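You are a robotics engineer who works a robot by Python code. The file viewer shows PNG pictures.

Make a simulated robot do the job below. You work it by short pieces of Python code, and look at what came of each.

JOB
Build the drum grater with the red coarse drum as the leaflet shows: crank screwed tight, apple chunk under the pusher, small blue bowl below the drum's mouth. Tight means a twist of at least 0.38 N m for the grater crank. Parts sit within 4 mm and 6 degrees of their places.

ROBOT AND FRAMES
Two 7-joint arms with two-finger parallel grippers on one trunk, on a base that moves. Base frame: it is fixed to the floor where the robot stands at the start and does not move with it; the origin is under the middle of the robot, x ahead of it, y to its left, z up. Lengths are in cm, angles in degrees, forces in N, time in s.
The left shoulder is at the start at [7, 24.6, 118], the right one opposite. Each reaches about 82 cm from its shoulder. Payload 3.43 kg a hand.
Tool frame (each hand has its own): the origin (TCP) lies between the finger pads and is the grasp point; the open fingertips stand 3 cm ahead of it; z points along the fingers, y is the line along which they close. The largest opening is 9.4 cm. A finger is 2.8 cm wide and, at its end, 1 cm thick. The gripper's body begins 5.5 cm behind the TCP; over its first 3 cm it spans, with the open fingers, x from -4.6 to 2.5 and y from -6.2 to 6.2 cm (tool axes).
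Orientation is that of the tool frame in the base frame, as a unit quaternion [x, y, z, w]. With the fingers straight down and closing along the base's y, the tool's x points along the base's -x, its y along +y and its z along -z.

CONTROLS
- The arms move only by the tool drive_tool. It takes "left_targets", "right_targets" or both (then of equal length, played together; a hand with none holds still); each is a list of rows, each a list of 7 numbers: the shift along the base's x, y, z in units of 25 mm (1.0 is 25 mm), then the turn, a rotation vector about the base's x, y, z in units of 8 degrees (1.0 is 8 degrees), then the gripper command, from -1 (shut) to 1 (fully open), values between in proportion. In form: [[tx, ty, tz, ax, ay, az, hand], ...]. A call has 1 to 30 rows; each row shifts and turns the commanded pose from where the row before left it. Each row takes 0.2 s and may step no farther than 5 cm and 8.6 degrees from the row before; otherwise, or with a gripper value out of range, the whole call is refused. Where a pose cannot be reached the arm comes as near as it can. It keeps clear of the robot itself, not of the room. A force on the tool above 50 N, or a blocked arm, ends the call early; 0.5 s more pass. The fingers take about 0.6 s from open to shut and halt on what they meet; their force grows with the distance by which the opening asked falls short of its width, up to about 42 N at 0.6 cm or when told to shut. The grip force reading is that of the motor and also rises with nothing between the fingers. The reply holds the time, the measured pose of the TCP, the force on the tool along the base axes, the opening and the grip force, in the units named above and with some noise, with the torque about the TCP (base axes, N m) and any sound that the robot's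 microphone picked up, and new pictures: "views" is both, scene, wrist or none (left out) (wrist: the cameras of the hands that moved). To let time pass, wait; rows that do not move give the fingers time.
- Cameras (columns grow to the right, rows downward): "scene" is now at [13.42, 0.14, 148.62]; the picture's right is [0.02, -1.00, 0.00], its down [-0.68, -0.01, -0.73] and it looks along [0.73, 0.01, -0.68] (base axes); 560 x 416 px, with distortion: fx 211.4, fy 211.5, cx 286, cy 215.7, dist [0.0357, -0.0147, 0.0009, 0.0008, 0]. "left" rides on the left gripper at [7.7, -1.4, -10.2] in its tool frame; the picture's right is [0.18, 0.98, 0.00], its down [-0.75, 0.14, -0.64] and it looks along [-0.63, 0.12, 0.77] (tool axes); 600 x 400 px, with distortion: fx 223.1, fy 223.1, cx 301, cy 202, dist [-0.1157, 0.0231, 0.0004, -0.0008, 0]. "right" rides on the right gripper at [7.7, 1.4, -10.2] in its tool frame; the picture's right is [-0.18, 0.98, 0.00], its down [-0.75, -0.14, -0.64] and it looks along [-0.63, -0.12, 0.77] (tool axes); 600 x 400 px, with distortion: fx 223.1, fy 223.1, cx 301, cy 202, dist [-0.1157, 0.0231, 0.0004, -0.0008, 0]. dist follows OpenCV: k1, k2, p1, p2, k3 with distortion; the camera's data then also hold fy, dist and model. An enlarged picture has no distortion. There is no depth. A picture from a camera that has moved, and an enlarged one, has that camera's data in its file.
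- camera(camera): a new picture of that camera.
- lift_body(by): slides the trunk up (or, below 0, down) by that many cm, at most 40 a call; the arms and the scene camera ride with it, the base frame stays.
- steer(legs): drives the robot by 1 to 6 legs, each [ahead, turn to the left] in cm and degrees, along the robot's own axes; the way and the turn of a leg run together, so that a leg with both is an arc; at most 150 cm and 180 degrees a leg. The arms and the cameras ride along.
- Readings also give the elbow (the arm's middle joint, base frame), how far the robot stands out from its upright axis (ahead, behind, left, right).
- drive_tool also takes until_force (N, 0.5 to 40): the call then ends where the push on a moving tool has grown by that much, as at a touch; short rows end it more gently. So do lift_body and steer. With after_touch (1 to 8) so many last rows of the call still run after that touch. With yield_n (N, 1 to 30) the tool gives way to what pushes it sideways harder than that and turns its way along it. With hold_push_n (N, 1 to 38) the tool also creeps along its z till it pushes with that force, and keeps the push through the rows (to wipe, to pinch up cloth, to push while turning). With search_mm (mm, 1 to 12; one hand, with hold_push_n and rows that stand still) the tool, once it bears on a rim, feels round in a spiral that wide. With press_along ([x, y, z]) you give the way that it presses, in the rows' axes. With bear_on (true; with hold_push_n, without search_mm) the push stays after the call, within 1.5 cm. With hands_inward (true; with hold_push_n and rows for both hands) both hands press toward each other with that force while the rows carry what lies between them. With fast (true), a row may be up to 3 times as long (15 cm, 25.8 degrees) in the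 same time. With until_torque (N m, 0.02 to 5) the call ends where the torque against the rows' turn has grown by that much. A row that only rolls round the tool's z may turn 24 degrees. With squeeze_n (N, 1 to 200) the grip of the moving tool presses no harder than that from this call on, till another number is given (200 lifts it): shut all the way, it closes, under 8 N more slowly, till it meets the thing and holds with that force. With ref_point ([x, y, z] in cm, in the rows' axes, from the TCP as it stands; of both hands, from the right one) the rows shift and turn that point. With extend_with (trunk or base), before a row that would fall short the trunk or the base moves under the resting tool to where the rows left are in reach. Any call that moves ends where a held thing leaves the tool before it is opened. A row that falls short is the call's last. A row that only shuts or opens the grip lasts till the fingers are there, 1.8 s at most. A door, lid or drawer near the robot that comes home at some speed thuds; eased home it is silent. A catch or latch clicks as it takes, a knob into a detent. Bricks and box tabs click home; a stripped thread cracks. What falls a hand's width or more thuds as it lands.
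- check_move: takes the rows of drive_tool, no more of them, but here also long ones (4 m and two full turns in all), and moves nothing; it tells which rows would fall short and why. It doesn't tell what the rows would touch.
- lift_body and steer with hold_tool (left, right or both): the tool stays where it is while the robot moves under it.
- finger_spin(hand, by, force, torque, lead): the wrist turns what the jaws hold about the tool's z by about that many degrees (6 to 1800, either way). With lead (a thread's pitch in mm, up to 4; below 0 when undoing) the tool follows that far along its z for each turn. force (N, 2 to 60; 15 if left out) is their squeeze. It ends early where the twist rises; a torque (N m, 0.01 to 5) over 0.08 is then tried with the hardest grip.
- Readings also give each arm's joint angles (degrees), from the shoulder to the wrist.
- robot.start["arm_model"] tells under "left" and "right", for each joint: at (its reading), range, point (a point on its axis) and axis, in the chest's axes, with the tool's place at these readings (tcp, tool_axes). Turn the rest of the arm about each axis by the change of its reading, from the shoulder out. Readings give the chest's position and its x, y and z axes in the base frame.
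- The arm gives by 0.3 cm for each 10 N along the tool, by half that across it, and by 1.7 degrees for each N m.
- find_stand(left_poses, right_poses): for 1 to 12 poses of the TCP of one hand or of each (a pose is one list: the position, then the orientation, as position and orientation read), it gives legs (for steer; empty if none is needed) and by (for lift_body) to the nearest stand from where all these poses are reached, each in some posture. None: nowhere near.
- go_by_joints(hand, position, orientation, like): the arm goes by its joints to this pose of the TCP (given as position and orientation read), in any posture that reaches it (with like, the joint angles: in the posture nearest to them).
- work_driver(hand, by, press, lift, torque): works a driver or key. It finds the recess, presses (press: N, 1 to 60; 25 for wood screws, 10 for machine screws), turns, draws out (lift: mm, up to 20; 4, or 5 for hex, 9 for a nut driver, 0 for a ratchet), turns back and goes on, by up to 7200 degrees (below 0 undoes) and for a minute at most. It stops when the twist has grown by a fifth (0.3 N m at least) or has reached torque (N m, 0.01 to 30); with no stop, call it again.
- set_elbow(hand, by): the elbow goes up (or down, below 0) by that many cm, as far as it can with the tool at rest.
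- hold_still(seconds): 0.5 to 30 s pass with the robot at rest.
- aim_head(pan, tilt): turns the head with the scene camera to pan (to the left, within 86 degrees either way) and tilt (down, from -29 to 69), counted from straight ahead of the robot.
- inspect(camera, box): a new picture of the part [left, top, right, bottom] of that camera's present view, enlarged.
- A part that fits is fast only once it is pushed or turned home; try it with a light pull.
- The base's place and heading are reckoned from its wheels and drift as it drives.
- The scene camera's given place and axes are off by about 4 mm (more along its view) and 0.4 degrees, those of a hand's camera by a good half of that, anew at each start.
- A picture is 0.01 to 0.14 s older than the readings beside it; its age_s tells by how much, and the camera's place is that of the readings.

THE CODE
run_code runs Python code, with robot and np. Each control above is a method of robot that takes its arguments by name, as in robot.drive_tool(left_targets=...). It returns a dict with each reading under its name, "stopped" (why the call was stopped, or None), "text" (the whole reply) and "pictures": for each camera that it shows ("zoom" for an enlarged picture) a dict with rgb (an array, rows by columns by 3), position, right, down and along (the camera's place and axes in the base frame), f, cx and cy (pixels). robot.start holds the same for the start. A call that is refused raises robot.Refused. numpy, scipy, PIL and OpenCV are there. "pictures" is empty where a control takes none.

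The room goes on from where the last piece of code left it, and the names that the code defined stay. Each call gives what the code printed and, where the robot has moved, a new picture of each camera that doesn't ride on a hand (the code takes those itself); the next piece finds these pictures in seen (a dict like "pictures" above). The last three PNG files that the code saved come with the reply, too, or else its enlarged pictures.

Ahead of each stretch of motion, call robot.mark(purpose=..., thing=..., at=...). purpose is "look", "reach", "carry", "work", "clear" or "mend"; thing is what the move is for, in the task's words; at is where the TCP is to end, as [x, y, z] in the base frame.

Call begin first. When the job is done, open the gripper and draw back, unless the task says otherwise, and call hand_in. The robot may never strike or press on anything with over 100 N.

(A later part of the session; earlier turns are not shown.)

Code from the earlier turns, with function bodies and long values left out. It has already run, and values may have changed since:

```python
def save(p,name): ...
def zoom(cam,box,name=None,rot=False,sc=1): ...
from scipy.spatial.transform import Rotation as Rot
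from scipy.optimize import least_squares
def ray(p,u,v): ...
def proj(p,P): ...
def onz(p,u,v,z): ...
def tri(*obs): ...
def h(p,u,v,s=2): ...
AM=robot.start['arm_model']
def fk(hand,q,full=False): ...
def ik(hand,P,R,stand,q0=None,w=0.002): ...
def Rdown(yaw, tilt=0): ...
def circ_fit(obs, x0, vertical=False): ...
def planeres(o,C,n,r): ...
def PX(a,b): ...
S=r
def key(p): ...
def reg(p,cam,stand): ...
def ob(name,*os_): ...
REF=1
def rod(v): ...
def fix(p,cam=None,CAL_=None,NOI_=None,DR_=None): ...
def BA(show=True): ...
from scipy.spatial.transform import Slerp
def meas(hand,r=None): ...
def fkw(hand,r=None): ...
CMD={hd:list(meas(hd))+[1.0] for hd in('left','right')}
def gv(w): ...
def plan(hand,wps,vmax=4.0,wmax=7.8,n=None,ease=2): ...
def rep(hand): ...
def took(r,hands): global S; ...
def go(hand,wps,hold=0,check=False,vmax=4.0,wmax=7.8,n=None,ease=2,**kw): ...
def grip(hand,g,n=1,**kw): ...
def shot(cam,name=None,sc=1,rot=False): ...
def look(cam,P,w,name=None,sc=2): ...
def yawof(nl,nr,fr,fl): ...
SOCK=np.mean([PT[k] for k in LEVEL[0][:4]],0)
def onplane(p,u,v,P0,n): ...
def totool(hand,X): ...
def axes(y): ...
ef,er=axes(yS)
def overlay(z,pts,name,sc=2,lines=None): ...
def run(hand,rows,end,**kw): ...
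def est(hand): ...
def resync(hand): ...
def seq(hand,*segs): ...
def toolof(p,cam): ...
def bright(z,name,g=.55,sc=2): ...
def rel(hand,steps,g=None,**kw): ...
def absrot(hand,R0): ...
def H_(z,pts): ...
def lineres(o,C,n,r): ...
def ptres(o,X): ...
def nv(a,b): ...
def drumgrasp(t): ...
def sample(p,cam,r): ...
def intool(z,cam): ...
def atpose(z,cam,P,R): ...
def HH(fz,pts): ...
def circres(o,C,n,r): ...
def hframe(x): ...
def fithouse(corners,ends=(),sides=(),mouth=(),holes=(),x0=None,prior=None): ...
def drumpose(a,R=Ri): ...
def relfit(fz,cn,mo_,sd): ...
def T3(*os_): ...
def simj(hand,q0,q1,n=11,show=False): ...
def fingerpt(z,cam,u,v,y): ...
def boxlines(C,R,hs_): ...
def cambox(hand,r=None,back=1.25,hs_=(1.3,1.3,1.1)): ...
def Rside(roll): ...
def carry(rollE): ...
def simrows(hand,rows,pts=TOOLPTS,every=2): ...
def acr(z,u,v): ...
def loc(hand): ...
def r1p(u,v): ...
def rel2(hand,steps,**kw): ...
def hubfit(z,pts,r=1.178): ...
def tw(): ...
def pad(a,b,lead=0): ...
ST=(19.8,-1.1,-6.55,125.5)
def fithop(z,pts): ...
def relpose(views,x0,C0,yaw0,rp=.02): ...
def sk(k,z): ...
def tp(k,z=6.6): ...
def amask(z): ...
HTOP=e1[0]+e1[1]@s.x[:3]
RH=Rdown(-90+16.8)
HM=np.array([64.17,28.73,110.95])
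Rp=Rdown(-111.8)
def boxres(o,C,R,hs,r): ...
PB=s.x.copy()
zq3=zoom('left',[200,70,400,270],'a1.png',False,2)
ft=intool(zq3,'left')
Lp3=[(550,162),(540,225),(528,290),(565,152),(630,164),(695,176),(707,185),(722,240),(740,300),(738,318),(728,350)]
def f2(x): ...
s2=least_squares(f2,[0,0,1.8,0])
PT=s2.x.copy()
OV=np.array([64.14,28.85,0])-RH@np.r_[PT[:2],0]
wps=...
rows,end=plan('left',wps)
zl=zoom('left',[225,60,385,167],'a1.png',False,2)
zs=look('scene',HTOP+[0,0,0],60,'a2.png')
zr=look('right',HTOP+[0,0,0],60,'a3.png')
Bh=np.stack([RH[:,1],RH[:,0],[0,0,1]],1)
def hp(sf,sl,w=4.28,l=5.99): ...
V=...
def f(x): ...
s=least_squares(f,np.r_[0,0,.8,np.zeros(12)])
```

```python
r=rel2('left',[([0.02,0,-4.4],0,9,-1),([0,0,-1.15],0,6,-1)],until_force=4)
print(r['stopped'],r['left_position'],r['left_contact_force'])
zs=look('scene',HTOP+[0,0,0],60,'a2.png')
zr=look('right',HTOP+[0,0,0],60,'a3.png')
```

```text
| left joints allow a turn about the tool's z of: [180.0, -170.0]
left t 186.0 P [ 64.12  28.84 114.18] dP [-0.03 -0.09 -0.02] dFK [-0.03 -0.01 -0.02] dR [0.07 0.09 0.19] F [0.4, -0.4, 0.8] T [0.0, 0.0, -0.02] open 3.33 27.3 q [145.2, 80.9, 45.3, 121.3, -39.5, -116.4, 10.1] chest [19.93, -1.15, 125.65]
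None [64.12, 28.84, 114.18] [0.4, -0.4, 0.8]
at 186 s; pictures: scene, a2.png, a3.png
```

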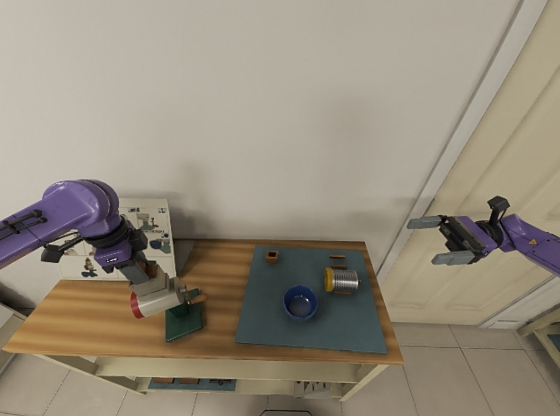

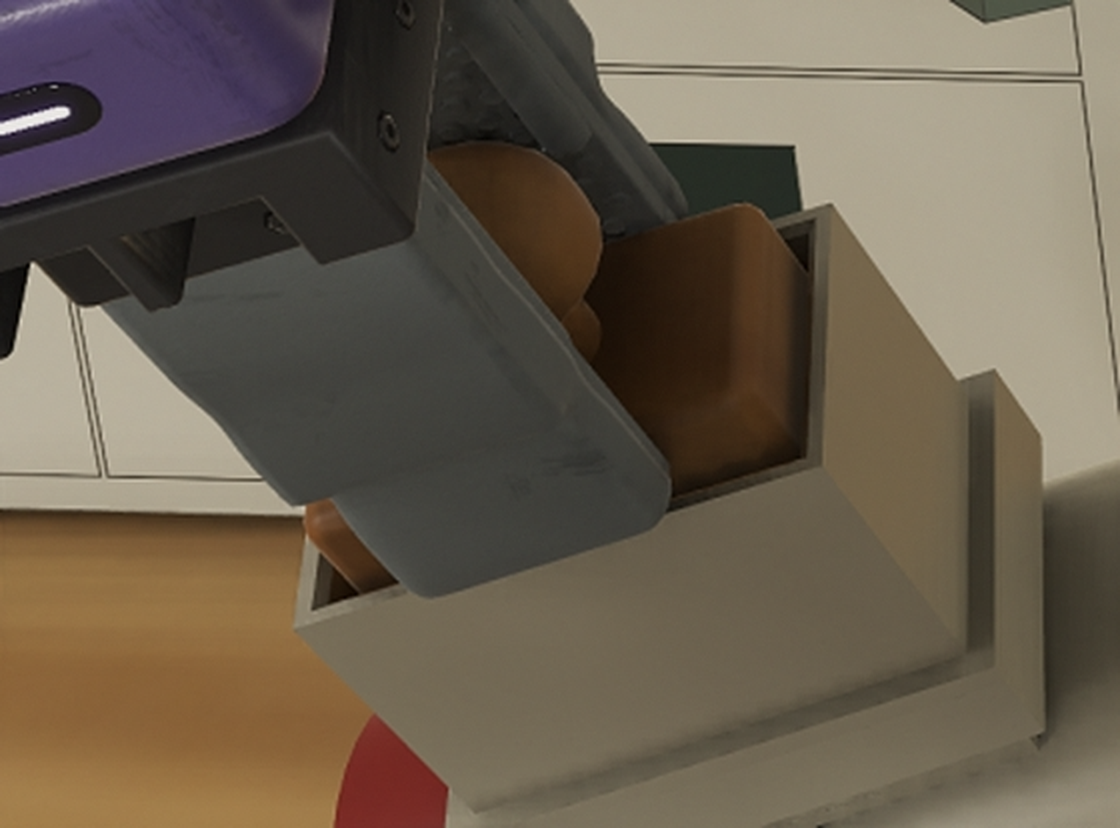

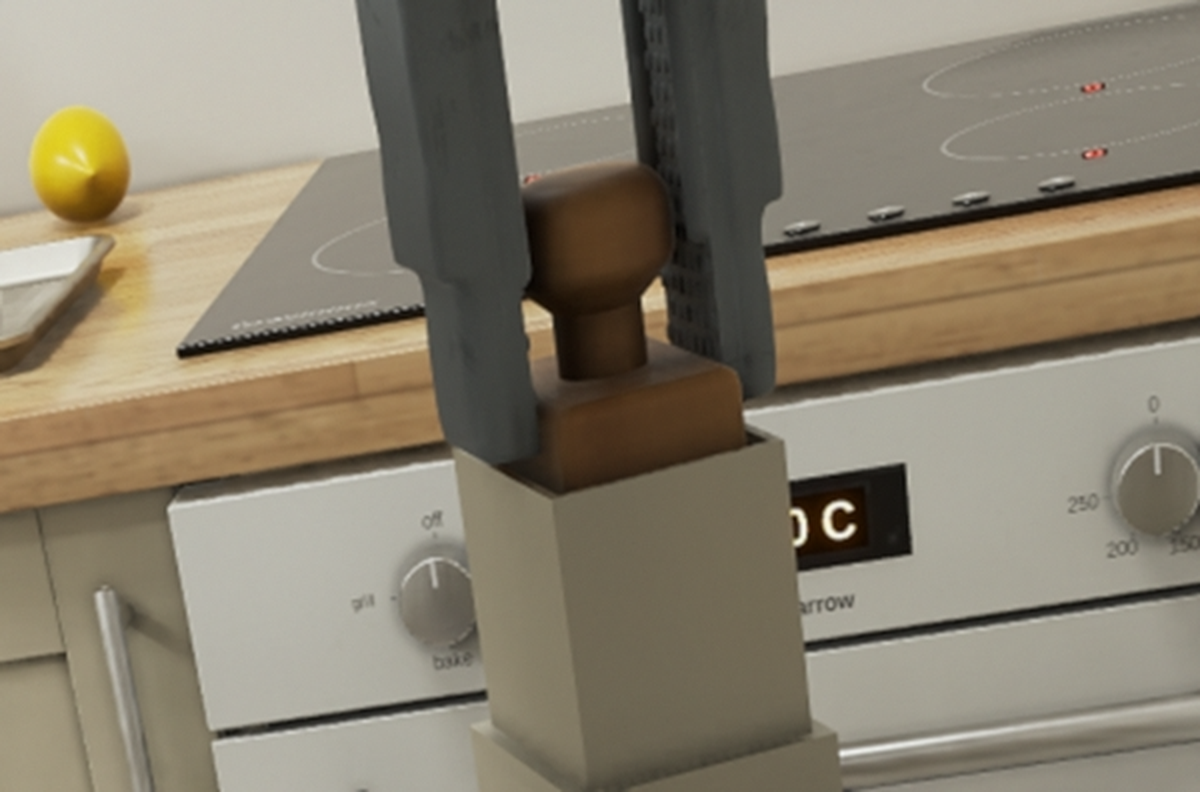

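```python
robot.mark(purpose='clear',thing='pusher',at=[float(x) for x in CMD['left'][0]+[0,0,6]])
r=grip('left',gv(5.0),n=2)
zr2=look('right',HTOP+[0,0,0],60,'a1.png')
BW=np.array([62.6,-10.0,92.55])
zb=look('scene',BW-[0,0,2],64,'a2.png')
zbr=look('right',BW-[0,0,2],110,'a3.png')
```

```text
| left_mean force: [0.0, 0.01, 0.17]
  | right_mean force: [-0.12, -0.31, -0.12]
  | left joints allow a turn about the tool's z of: [180.0, -170.0]
left t 186.8 P [ 64.11  28.83 114.17] dP [-0.04 -0.1  -0.03] dFK [-0.04 -0.02 -0.08] dR [0.07 0.09 0.29] F [-0.2, 0.1, 0.3] T [-0.01, -0.01, -0.02] open 5.02 0.1 q [145.2, 80.9, 45.2, 121.3, -39.5, -116.3, 10.1] chest [19.92, -1.16, 125.65]
at 187 s; pictures: scene, a1.png, a2.png, a3.png
```

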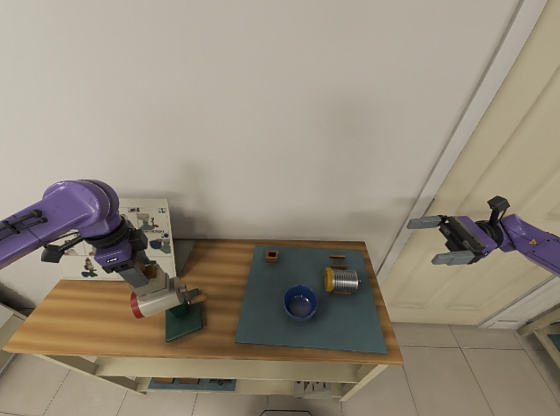

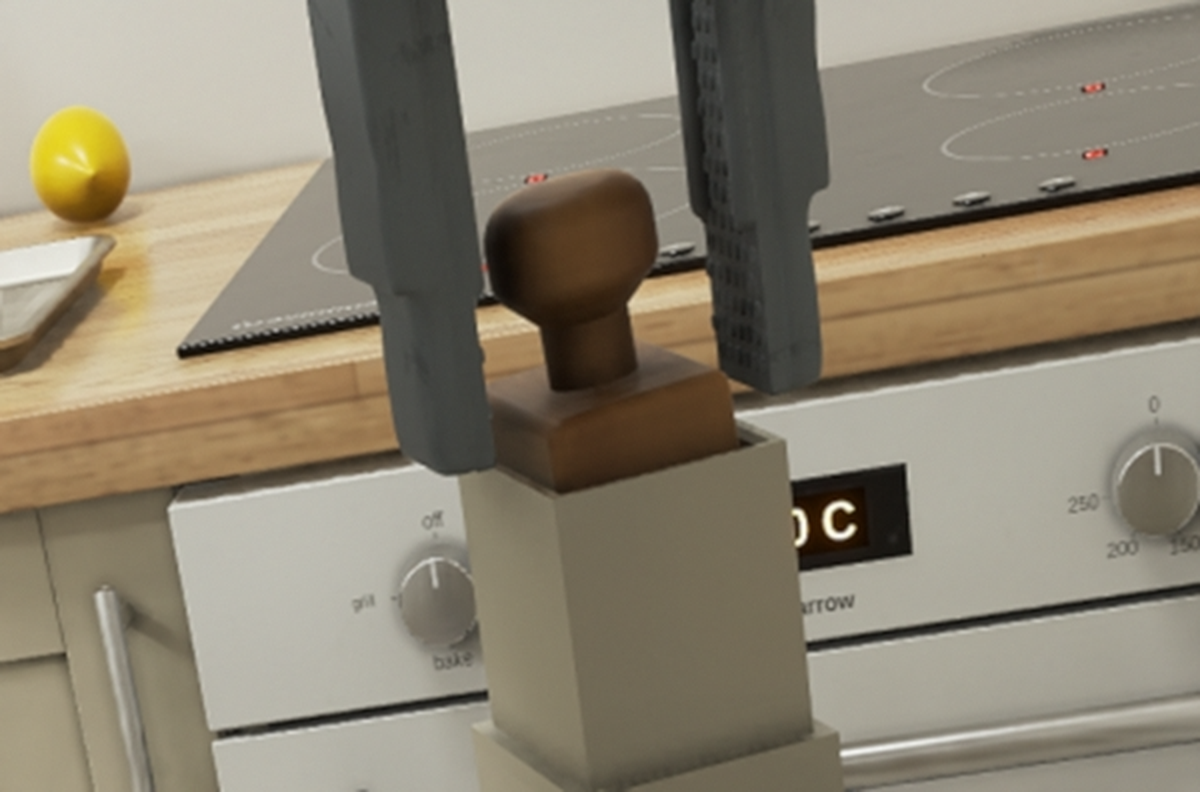

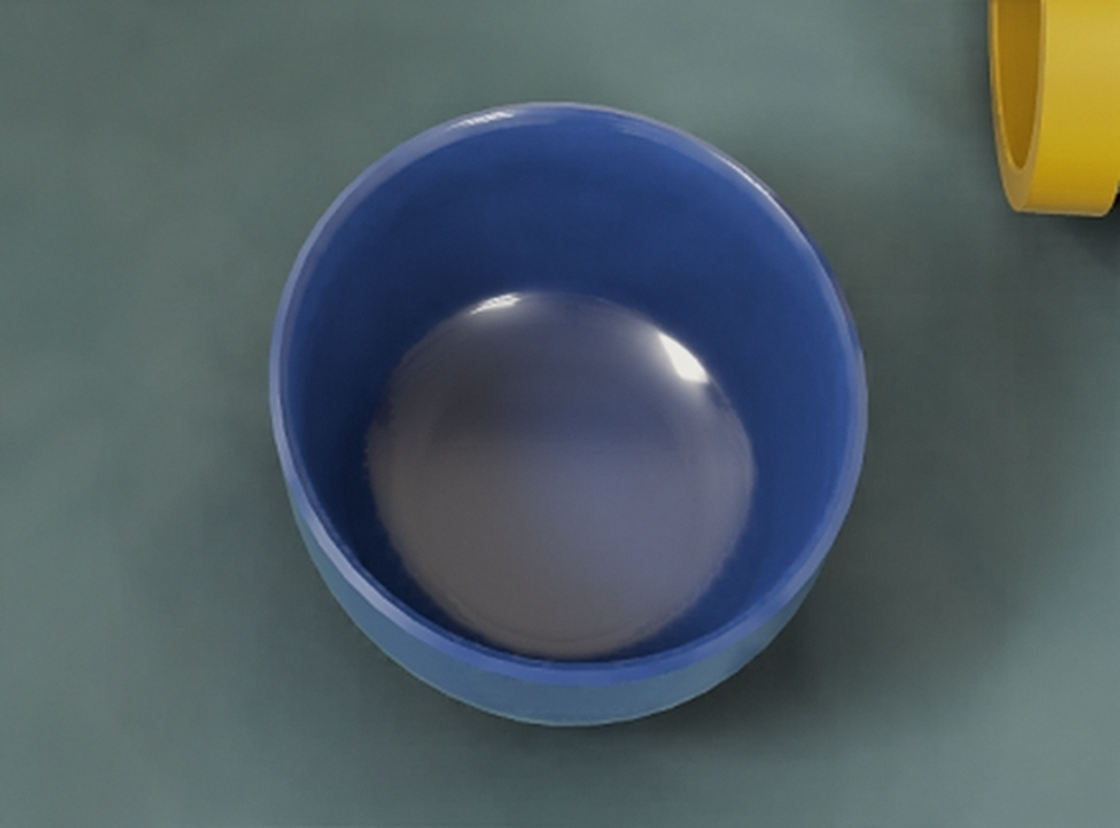

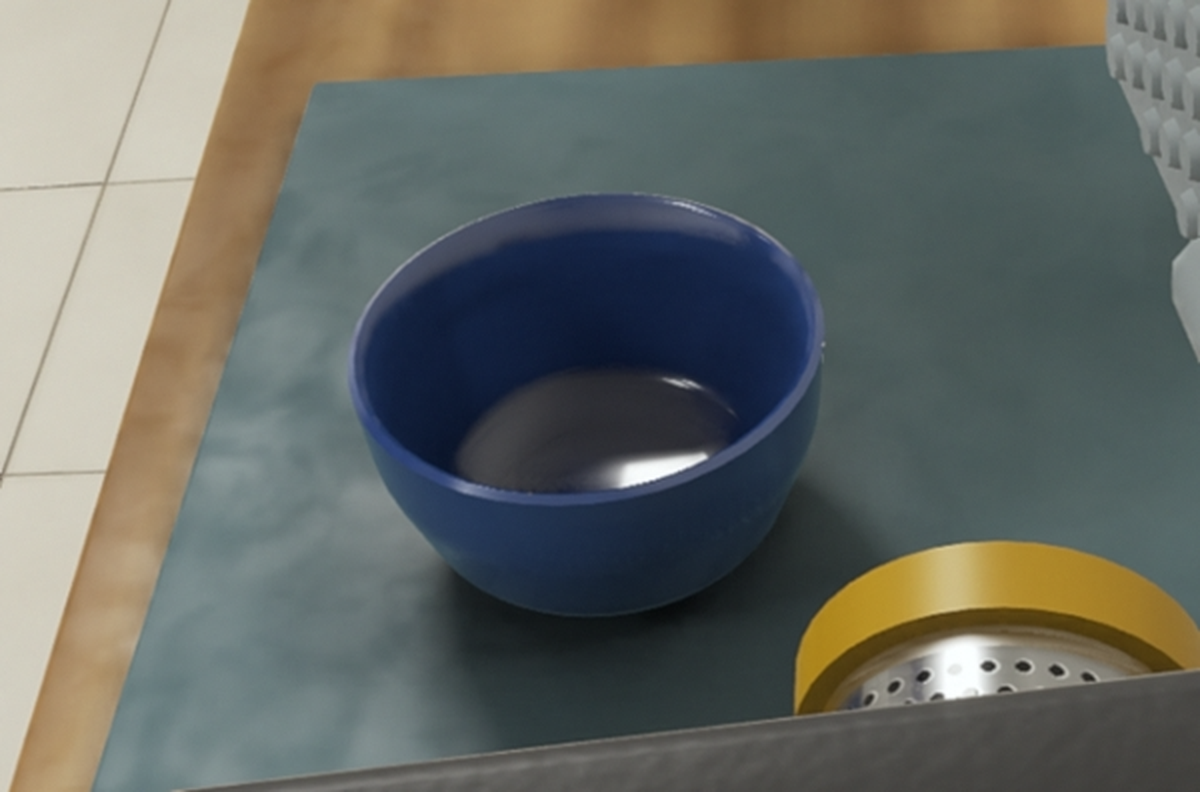

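```python
fb=fix(zb); fr_=fix(zbr)
rs=[(270,385),(290,275),(350,183),(440,122),(560,101),(680,128),(780,198),(845,297),(867,400),(845,510),(780,612),(690,665),(590,683),(480,665),(380,610),(305,515)]
rr=[(350,375),(375,297),(450,233),(530,203),(620,193),(720,210),(790,255),(823,330),(795,408),(720,468),(590,504),(480,497),(400,462),(360,410)]
ss=[(300,530),(340,612),(410,680),(490,715),(570,726),(660,712),(740,675),(800,610)]
sr=[(372,455),(400,508),(440,555),(480,590),(530,610),(590,617),(660,606),(720,578),(765,535),(795,480),(816,415)]
def revres(o,C,prof):
    O,d=ray(*o); dz=np.linspace(0,5.35,200); t=(C[2]-dz-O[2])/d[2]; X=O+t[:,None]*d
    return (np.linalg.norm(X[:,:2]-C[:2],axis=1)-prof(dz)).min()
def f(x):
    C=x[:3]; prof=lambda dz:x[3]-x[4]*dz-x[5]*dz**2-x[6]*(dz/5)**6
    out=[np.linalg.norm(onz(*h(fb,*p),C[2])-C)-x[3] for p in rs]+[np.linalg.norm(onz(*h(fr_,*p),C[2]+x[9])-C-x[7:10])-x[3] for p in rr]
    out+=[revres(h(fb,*p),C,prof) for p in ss]+[revres(h(fr_,*p),C+x[7:10],prof) for p in sr]
    return np.r_[out,x[7:10]*.15,x[6]*.02]
s=least_squares(f,[62.6,-10,92.55,5.35,.1,.03,.2,0,0,0]); print(s.x,np.abs(s.fun).max()); BF=s.x.copy()
print([(d,round(BF[3]-BF[4]*d-BF[5]*d*d-BF[6]*(d/5)**6,2)) for d in (0,1,2,3,4,5)])
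zl1=look('left',[80,38,90],200,'a1.png')
zl2=zoom('scene',[40,190,180,290],'a2.png',False,2)
```

```text
[62.58 -9.85 92.54  5.3  -0.01  0.05  0.31 -0.1   0.04 -0.26] 0.08014318432763812
[(0, np.float64(5.3)), (1, np.float64(5.26)), (2, np.float64(5.12)), (3, np.float64(4.88)), (4, np.float64(4.48)), (5, np.float64(3.83))]
at 187 s; pictures: a1.png, a2.png
```

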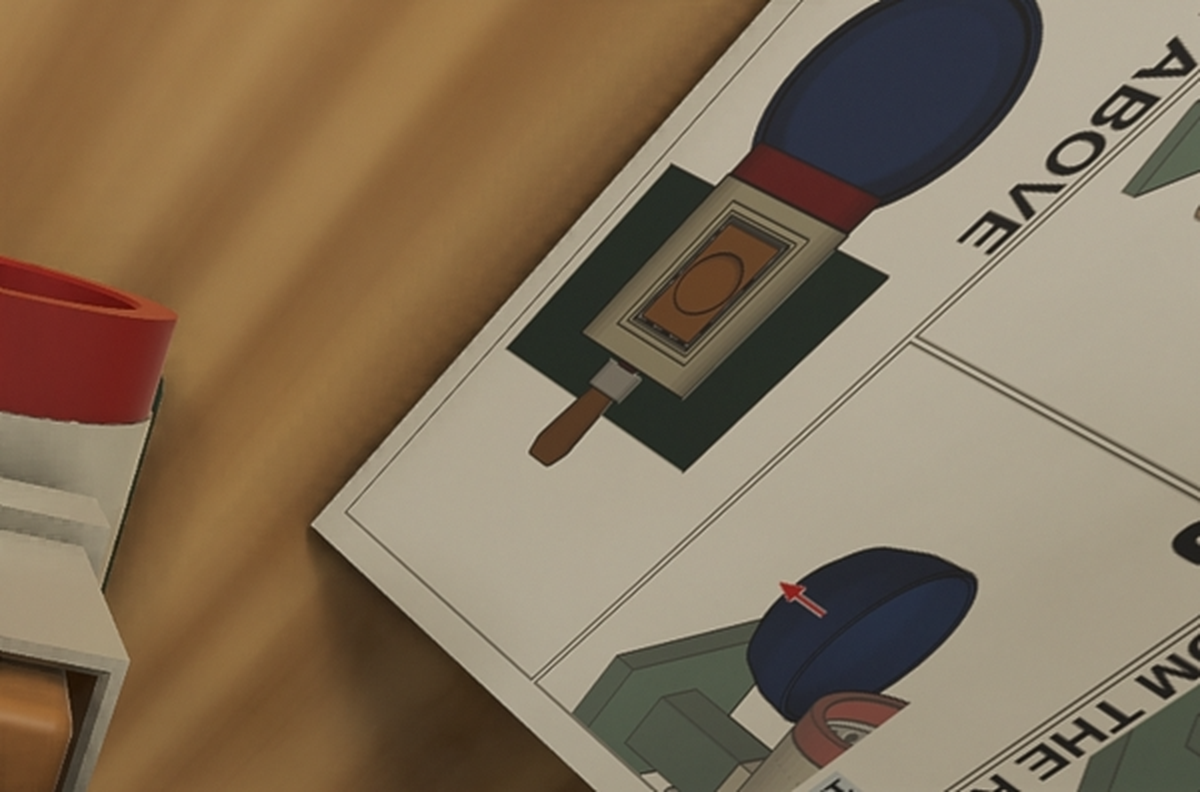

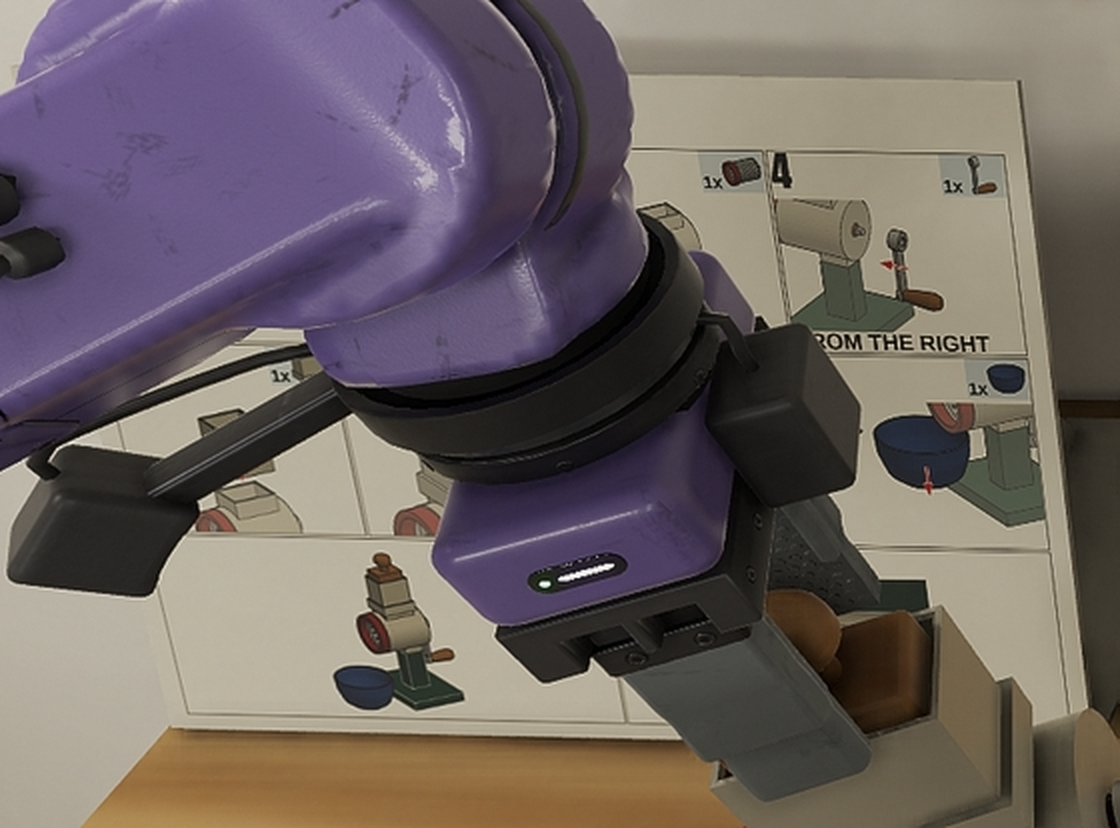

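```python
zl1=zoom('left',[370,0,550,120],'a1.png',False,2); reg(zl1,'left',REF)
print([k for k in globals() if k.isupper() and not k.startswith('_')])
```

```text
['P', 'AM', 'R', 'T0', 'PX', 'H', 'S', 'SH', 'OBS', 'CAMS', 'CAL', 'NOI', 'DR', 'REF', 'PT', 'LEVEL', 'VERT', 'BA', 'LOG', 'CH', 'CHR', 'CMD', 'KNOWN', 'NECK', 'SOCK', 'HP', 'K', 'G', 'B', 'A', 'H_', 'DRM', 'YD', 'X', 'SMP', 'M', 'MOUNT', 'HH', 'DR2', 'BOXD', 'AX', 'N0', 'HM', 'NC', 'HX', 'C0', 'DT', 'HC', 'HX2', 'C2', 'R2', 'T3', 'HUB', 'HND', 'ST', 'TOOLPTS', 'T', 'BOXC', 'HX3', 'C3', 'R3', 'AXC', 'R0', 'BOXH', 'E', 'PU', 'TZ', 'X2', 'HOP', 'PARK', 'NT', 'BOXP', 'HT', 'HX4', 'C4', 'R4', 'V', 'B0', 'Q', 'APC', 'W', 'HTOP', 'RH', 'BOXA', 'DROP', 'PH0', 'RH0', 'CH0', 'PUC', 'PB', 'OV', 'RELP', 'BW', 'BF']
at 187 s; pictures: a1.png
```

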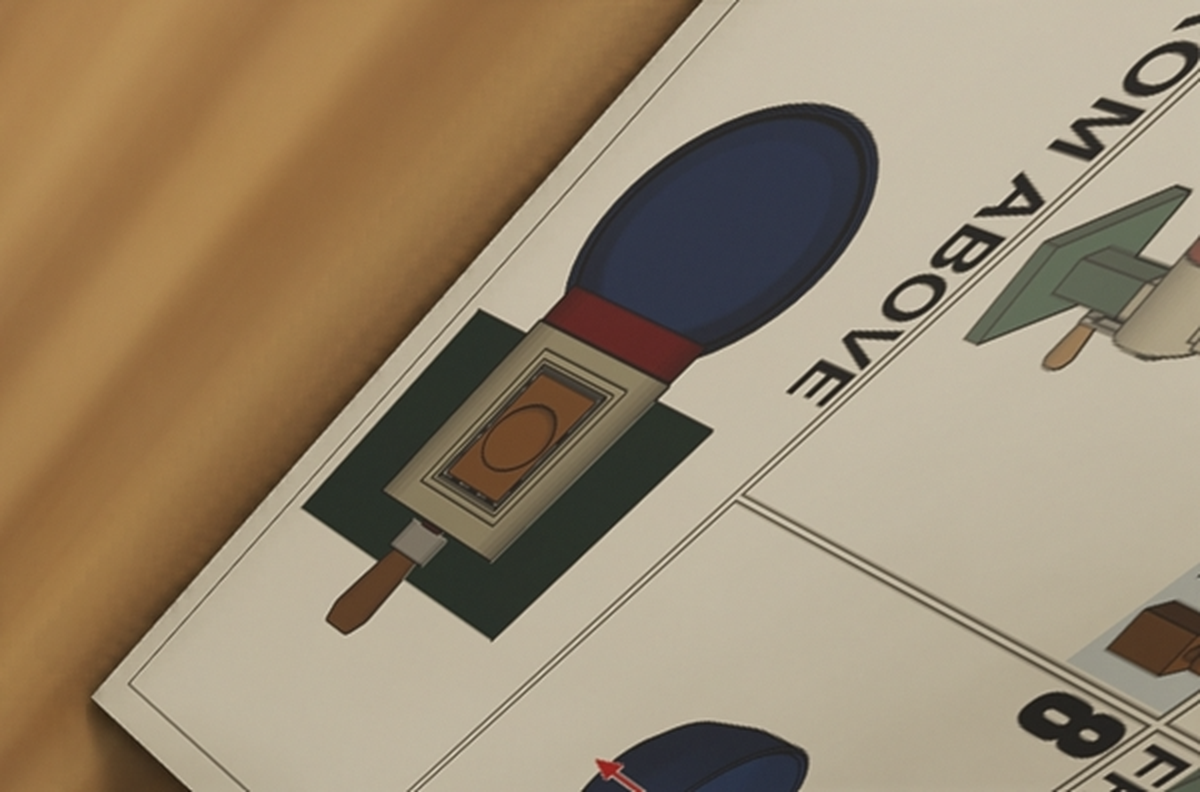

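```python
fz=fix(zl1)
def pl(a,b): n=np.cross(ray(*h(fz,*a))[1],ray(*h(fz,*b))[1]); return n/np.linalg.norm(n)
hs=np.array([pl((130,684),(737,0)),pl((742,493),(1199,66)),pl((735,501),(412,791)),pl((91,697),(700,0)),pl((302,508),(479,309)),pl((493,641),(713,431))])
vs=np.array([pl((130,684),(248,791)),pl((735,501),(1147,722)),pl((479,309),(713,431)),pl((302,508),(493,641))])
eh=np.linalg.svd(hs)[2][-1]; ev=np.linalg.svd(np.r_[vs,[eh*3]])[2][-1]; print(eh,ev,eh@ev, np.linalg.svd(vs)[2][-1]@eh)
if eh[1]>0: eh=-eh
if ev[2]<0: ev=-ev
P0=onz(*h(fz,91,697),86.6); nn=np.cross(eh,ev)
def uv(p): X=onplane(*h(fz,*p),P0,nn)-P0; return np.array([X@eh,X@ev])
pc=np.array([uv(p) for p in [(479,309),(713,431),(493,641),(302,508)]]); c=pc.mean(0); print(pc-c)
bp=np.array([uv(p) for p in [(567,290),(580,245),(625,187),(690,138),(750,110),(805,102),(850,113),(872,140),(879,175),(866,225),(825,280),(770,325),(710,354)]])-c
s=least_squares(lambda x:np.linalg.norm(bp-x[:2],axis=1)-x[2],[-6,0,3]); print(s.x,np.abs(s.fun).max())
rg=np.array([uv(p) for p in [(574,287),(702,348),(669,384),(544,319)]])-c; print(rg)
k=5.25/np.abs((pc-c)[:,0]).mean(); print('scale',k,'bowl',s.x*k,'ring',rg*k,'plate',(pc-c)*k)
kb=np.array([uv(p) for p in [(482,455),(500,420),(540,404),(557,422),(540,455),(500,471)]])-c
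s3=least_squares(lambda x:np.linalg.norm(kb-x[:2],axis=1)-x[2],[-1,0,1]); print('knob',s3.x*k)
print('pusher',(np.array([uv(p) for p in [(540,373),(597,400),(496,502),(447,472)]])-c)*k)
```

```text
[-0.13 -0.99  0.01] [ 0.52 -0.06  0.86] 0.0012596875337100198 0.011337466931401618
[[-2.59 -3.41]
 [-2.57  3.39]
 [ 2.59  3.4 ]
 [ 2.56 -3.38]]
[-5.31 -0.    2.62] 0.062489378770031134
[[-3.69 -1.81]
 [-3.69  1.74]
 [-2.92  1.8 ]
 [-2.96 -1.81]]
scale 2.037253705936713 bowl [-10.82  -0.01   5.34] ring [[-7.51 -3.68]
 [-7.52  3.55]
 [-5.96  3.67]
 [-6.02 -3.69]] plate [[-5.27 -6.94]
 [-5.23  6.91]
 [ 5.28  6.92]
 [ 5.22 -6.89]]
knob [-1.77 -0.06  1.52]
pusher [[-4.23 -1.75]
 [-4.33  1.57]
 [ 0.73  1.54]
 [ 0.73 -1.72]]
at 187 s; pictures: none, as the robot has not moved
```

```python
BC=np.array([62.55,-9.9,92.54]); BT=np.r_[(SOCK-10.82*er)[:2],91.85]
def bowlpose(C,yaw,side,tilt=5,rad=5.12,dz=1.0):
    R0_=Rdown(yaw); inw=side*R0_[:,1]
    ax=np.cross([0,0,-1],inw); R=rod(np.radians(tilt)*ax)@R0_
    return C-rad*inw+[0,0,dz],R
print(AM['left']['range'])
def chain(poses,q):
    P,R=CMD['left'][:2]
    for P2,R2 in poses:
        sl=Slerp([0,1],Rot.from_matrix([R,R2])); em=0
        for t in np.linspace(0,1,12)[1:]:
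            q,e=ik('left',P+(P2-P)*t,sl(t).as_matrix(),ST,q); em=max(em,e)
        print('   ',P2,q.round(0),round(em,2)); P,R=P2,R2
for side,y1,y2 in ((1,-110,-155),(1,-135,-155),(1,-155,-155),(-1,-60,10),(-1,-30,10),(-1,0,10)):
    print(side,y1,y2); a=bowlpose(BC,y1,side); b=bowlpose(BT,y2,side)
    m=bowlpose(np.array([49,20,100]),(y1+2*y2)/3,side)
    chain([a,m,b],S['left_joint angles'])
```

```text
[[-66.0, 170.0], [-23.0, 147.0], [-147.0, 147.0], [2.0, 144.0], [-164.0, 164.0], [-164.0, 164.0], [-172.0, 172.0]]
1 -110 -155
    [57.74 -8.15 93.54] [ 96.  12.  63. 106. -76. -74.  13.] 0.0
    [ 45.71  23.92 101.  ] [ 24. 101. 137. 144. -63. -84. -64.] 6.61
    [59.53 42.22 92.85] [  13.  107.  132.  115.  -68.  -56. -122.] 5.32
1 -135 -155
    [58.93 -6.28 93.54] [ 95.  17.  64. 108. -77. -74. -16.] 0.0
    [ 46.31  24.36 101.  ] [ 26. 103. 135. 144. -63. -82. -75.] 5.98
    [59.53 42.22 92.85] [  16.  107.  129.  115.  -69.  -58. -121.] 4.73
1 -155 -155
    [60.39 -5.26 93.54] [ 94.  20.  65. 107. -76. -73. -41.] 0.0
    [ 46.84  24.64 101.  ] [ 28. 104. 133. 144. -63. -82. -83.] 5.44
    [59.53 42.22 92.85] [  17.  106.  128.  115.  -69.  -58. -121.] 4.23
-1 -60 10
    [66.98 -7.34 93.54] [ 97.  10.  60.  84. -54. -72.  34.] 0.0
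    [ 50.18  24.98 101.  ] [ 94.  99.  72. 144. -64. -97.  67.] 2.31
    [60.8  42.62 92.85] [ 76. 100.  79. 111. -71. -76.  49.] 1.3
-1 -30 10
    [65.11 -5.47 93.54] [103.  12.  53.  94. -56. -61.  64.] 0.0
    [ 49.3   25.11 101.  ] [ 74. 100.  91. 144. -64. -93.  74.] 3.1
    [60.8  42.62 92.85] [ 50. 100. 102. 111. -70. -71.  47.] 2.0
-1 0 10
    [62.55 -4.78 93.54] [110.  10.  47. 103. -60. -51.  98.] 0.0
    [ 48.41  25.09 101.  ] [ 54. 101. 109. 144. -63. -89.  82.] 3.92
    [60.8  42.62 92.85] [ 34. 101. 117. 111. -68. -67.  46.] 2.73
at 187 s; pictures: none, as the robot has not moved
```

```python
print(ST, np.array(AM['left']['point']).round(1), AM['left']['tcp'])
Rc=Rot.from_euler('z',ST[2],degrees=True).as_matrix(); SHL=Rc@np.array(AM['left']['point'][1])+[ST[0],ST[1],ST[3]]; print(SHL)
def longcheck(poses):
    P,R,g=CMD['left']; rows=[]
    for P2,R2 in poses:
        rows.append([float(x) for x in np.r_[(P2-P)/2.5,Rot.from_matrix(R2@R.T).as_rotvec(degrees=True)/8,g]]); P,R=P2,R2
    return robot.check_move(left_targets=rows)['text']
up=(CMD['left'][0]+[0,0,6.5],RH)
for side,y1,y2 in ((1,-110,-155),(1,-155,-155),(-1,-60,10),(-1,0,10)):
  for nm,mids in (('low',[[53,12,96.5],[51,24,96],[51,34,95.5],[56,42,94]]),('top',[[60,10,116],[59,27,124],[59,42,118]])):
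    a=bowlpose(BC,y1,side); b=bowlpose(BT,y2,side); b2=bowlpose(BT-4*er+[0,0,1.5],y2,side)
    ms=[bowlpose(np.array(m_),y1+(y2-y1)*(i+1)/len(mids),side) for i,m_ in enumerate(mids)]
    print(side,y1,y2,nm,longcheck([up,(a[0]+[0,0,8],a[1]),a,(a[0]+[0,0,4],a[1])]+ms+[b2,b]))
```

```text
(19.8, -1.1, -6.55, 125.5) [[ 7.  17.7  0. ]
 [ 7.  24.6  0. ]
 [10.8 25.9  7.7]
 [22.4 28.3 24.4]
 [33.4 27.2 23.3]
 [54.4 23.9 15.1]
 [54.4 23.9  9.6]] [54.38, 23.9, -3.94]
[ 29.54  22.57 125.51]
1 -110 -155 low left hand would fall short: row 5, 6, 7, 8, 9 (row 5: joint 4 at its end (1 is at the shoulder); short by 6.3 cm and 3.0 degrees; another posture of the arm reaches the last pose; with extend_with the robot looks for a place from which the rows are in reach)
1 -110 -155 top every row is in reach
1 -155 -155 low left hand would fall short: row 5, 6, 7, 8 (row 5: joint 4 at its end (1 is at the shoulder); short by 4.3 cm and 0.0 degrees; another posture of the arm reaches the last pose; with extend_with the robot looks for a place from which the rows are in reach)
1 -155 -155 top every row is in reach
-1 -60 10 low every row is in reach
-1 -60 10 top every row is in reach
-1 0 10 low left hand would fall short: row 5, 6, 7 (row 5: joint 4 at its end (1 is at the shoulder); short by 0.5 cm and 0.0 degrees; another posture of the arm reaches the last pose; with extend_with the robot looks for a place from which the rows are in reach)
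-1 0 10 top every row is in reach
at 187 s; pictures: scene
```

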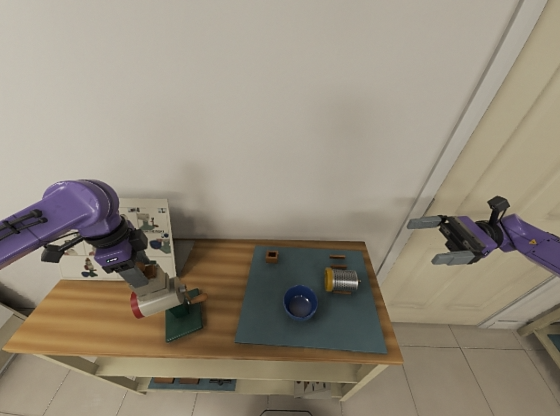

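```python
GP,GR=bowlpose(BC,-45,-1)
pre=GP-5.0*GR[:,2]
wps=[(CMD['left'][0]+[0,0,5.2],RH,gv(5.0)),([64.5,21,120.5],Rdown(-68),gv(4.5)),([66,0,109],rod([0,0,np.radians(-5)])@GR,gv(3.0)),(GP-9*GR[:,2],GR,gv(3.0)),(pre,GR,gv(3.0))]
rows,end=plan('left',wps); simrows('left',rows)
t=robot.check_move(left_targets=rows)['text']; print(t,len(rows))
if t.startswith('every row'):
    robot.mark(purpose='reach',thing='small blue bowl',at=[float(x) for x in GP])
    r=go('left',wps)
    p=shot('left','a1.png',2)
    zb1=look('left',BC-[0,0,1],260,'a2.png')
    zg=look('scene',SOCK+[0,0,5],130,'a3.png')
```

```text
0 [ 64.15  28.93 115.5 ] zmin 112.5 wall -25.3 wrist [ 64.  29. 134.] [ 146.   80.   47.  121.  -37. -119.   11.] 0.0
2 [ 64.25  26.53 120.13] zmin 117.1 wall -24.9 wrist [ 64.  27. 139.] [ 149.   73.   49.  118.  -28. -121.   17.] 0.0
4 [ 64.62  18.77 120.31] zmin 117.3 wall -23.4 wrist [ 65.  19. 139.] [ 144.   59.   53.  117.  -27. -109.   24.] 0.0
6 [ 65.07  11.53 117.55] zmin 114.3 wall -21.9 wrist [ 66.  12. 137.] [137.  47.  56. 114. -29. -97.  31.] 0.0
8 [ 65.54   5.11 113.16] zmin 109.8 wall -20.5 wrist [ 67.   6. 132.] [129.  35.  57. 109. -33. -87.  37.] 0.0
10 [ 66.1   -0.93 108.26] zmin 104.8 wall -19.2 wrist [ 67.   0. 127.] [122.  24.  57. 102. -37. -78.  42.] 0.0
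12 [ 66.72  -5.74 102.4 ] zmin 98.9 wall -18.2 wrist [ 68.  -5. 121.] [113.  14.  57.  94. -42. -72.  47.] 0.0
14 [66.48 -5.97 98.52] zmin 95.0 wall -18.4 wrist [ 68.  -5. 117.] [110.  12.  54.  92. -46. -67.  46.] 0.0
every row is in reach 15
  | left joints allow a turn about the tool's z of: [240.0, -160.0]
left t 190.3 P [66.47 -5.92 98.46] dP [-0.01  0.05 -0.06] dFK [-0.11  0.02 -0.08] dR [0.25 0.2  0.38] F [-0.3, 0.2, 0.3] T [-0.05, 0.0, 0.02] open 3.05 0.0 q [110.6, 10.7, 52.8, 92.3, -44.2, -65.7, 45.2] chest [19.92, -1.2, 125.63]
at 190 s; pictures: scene, a1.png, a2.png, a3.png
```

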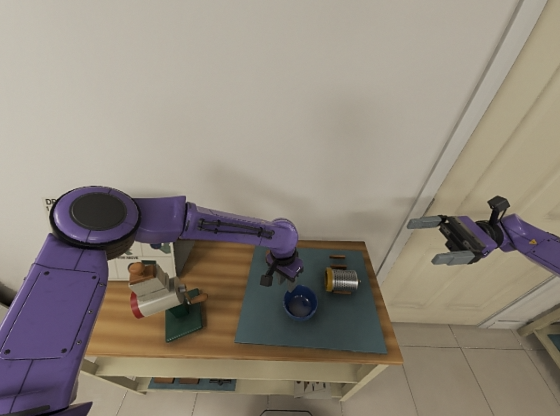

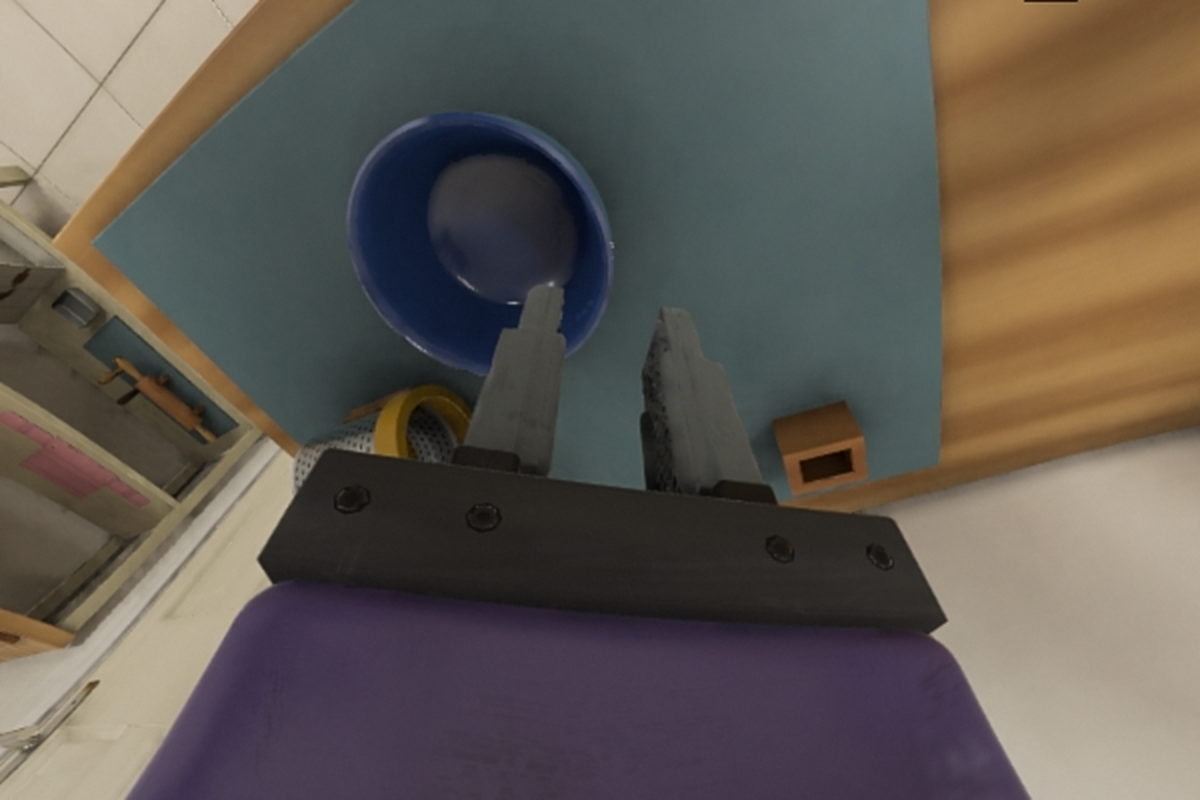

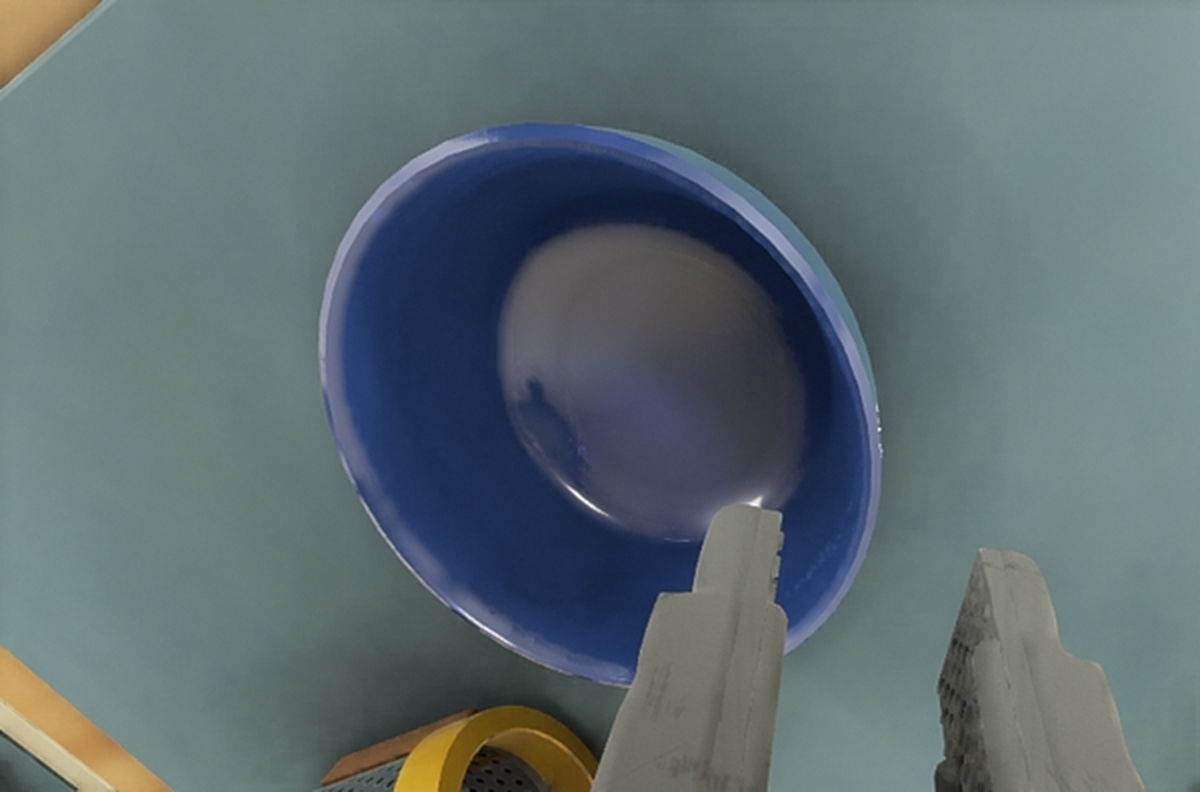

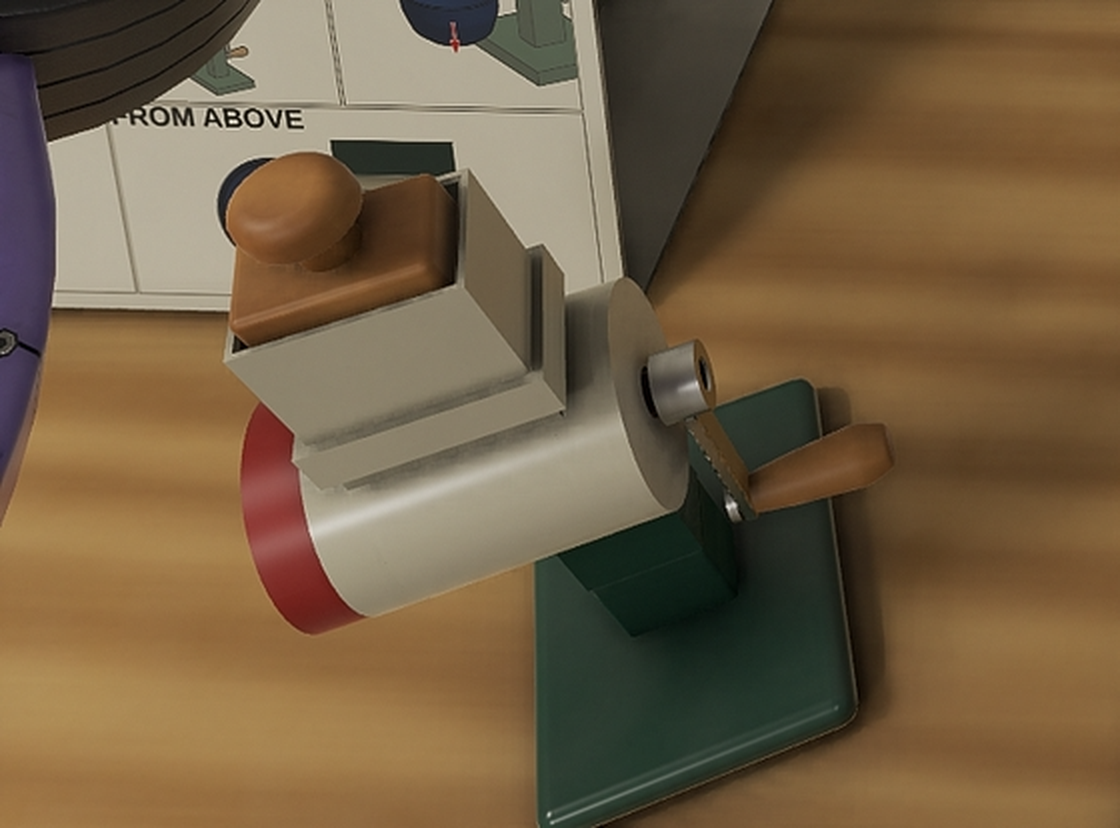

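```python
rp=[(319,345),(332,260),(375,192),(440,144),(520,124),(590,128),(879,450),(874,530),(845,595),(800,643),(610,684),(540,664),(470,622),(400,560),(350,480),(326,410)]
fz=fix(zb1)
for fixz in (None,92.54):
    s=least_squares(lambda x:np.r_[[np.linalg.norm(onz(*h(fz,*p),x[2])-x[:3])-x[3] for p in rp],(x[3]-5.33)*5 if fixz is None else (x[2]-fixz)*5],[62.5,-10,92.5,5.33]); print(s.x,np.abs(s.fun).max())
el=np.array(S['left_elbow']); wr=GP-19*GR[:,2]; kn=np.array([64.1,28.8,115]); t=np.clip((kn-el)@(wr-el)/((wr-el)@(wr-el)),0,1); print(el,wr,np.linalg.norm(el+t*(wr-el)-kn))
```

```text
[ 62.41 -10.26  92.65   5.33] 0.03773727758041279
[ 62.42 -10.32  92.54   5.37] 0.037955757903225695
[ 57.4   22.36 133.87] [ 67.34  -5.11 112.47] 19.409346330339076
at 190 s; pictures: none, as the robot has not moved
```

```python
BC=np.array([62.42,-10.29,92.62]); GP,GR=bowlpose(BC,-45,-1,rad=5.14,dz=1.05)
r=go('left',[(GP,GR,gv(2.0))],vmax=2.5)
zb2=zoom('left',[100,30,400,230],'a1.png',False,2); reg(zb2,'left',REF)
r=grip('left',-1,n=1,squeeze_n=32)
print(r['left_opening'],r['left_grasp_force'],r['left_contact_force'])
zb3=zoom('left',[100,30,400,230],'a2.png',False,2); reg(zb3,'left',REF)
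zbr=look('right',BW-[0,0,1],130,'a3.png')
```

```text
| left joints allow a turn about the tool's z of: [230.0, -160.0]
left t 191.5 P [66.08 -6.73 93.69] dP [ 0.03 -0.07  0.02] dFK [0.   0.05 0.09] dR [0.29 0.31 0.38] F [0.2, -0.4, -0.5] T [0.04, 0.02, -0.04] open 2.12 0.0 q [105.0, 7.6, 50.8, 88.9, -48.7, -61.4, 45.1] chest [19.83, -1.24, 125.48]
  | left_mean force: [-0.43, 0.05, 1.65]
  | right_mean force: [0.05, -0.3, -0.15]
  | left joints allow a turn about the tool's z of: [230.0, -160.0]
left t 192.5 P [65.84 -6.77 93.84] dP [-0.21 -0.11  0.17] dFK [-0.09 -0.06  0.2 ] dR [0.02 0.53 0.17] F [-0.4, 1.0, 4.9] T [-0.21, 0.28, -0.09] open 0.47 31.8 q [104.9, 7.8, 51.1, 88.9, -48.3, -61.5, 44.5] chest [19.66, -1.11, 125.4]
0.47 31.8 [-0.4, 1.0, 4.9]
at 193 s; pictures: scene, a1.png, a2.png, a3.png
```

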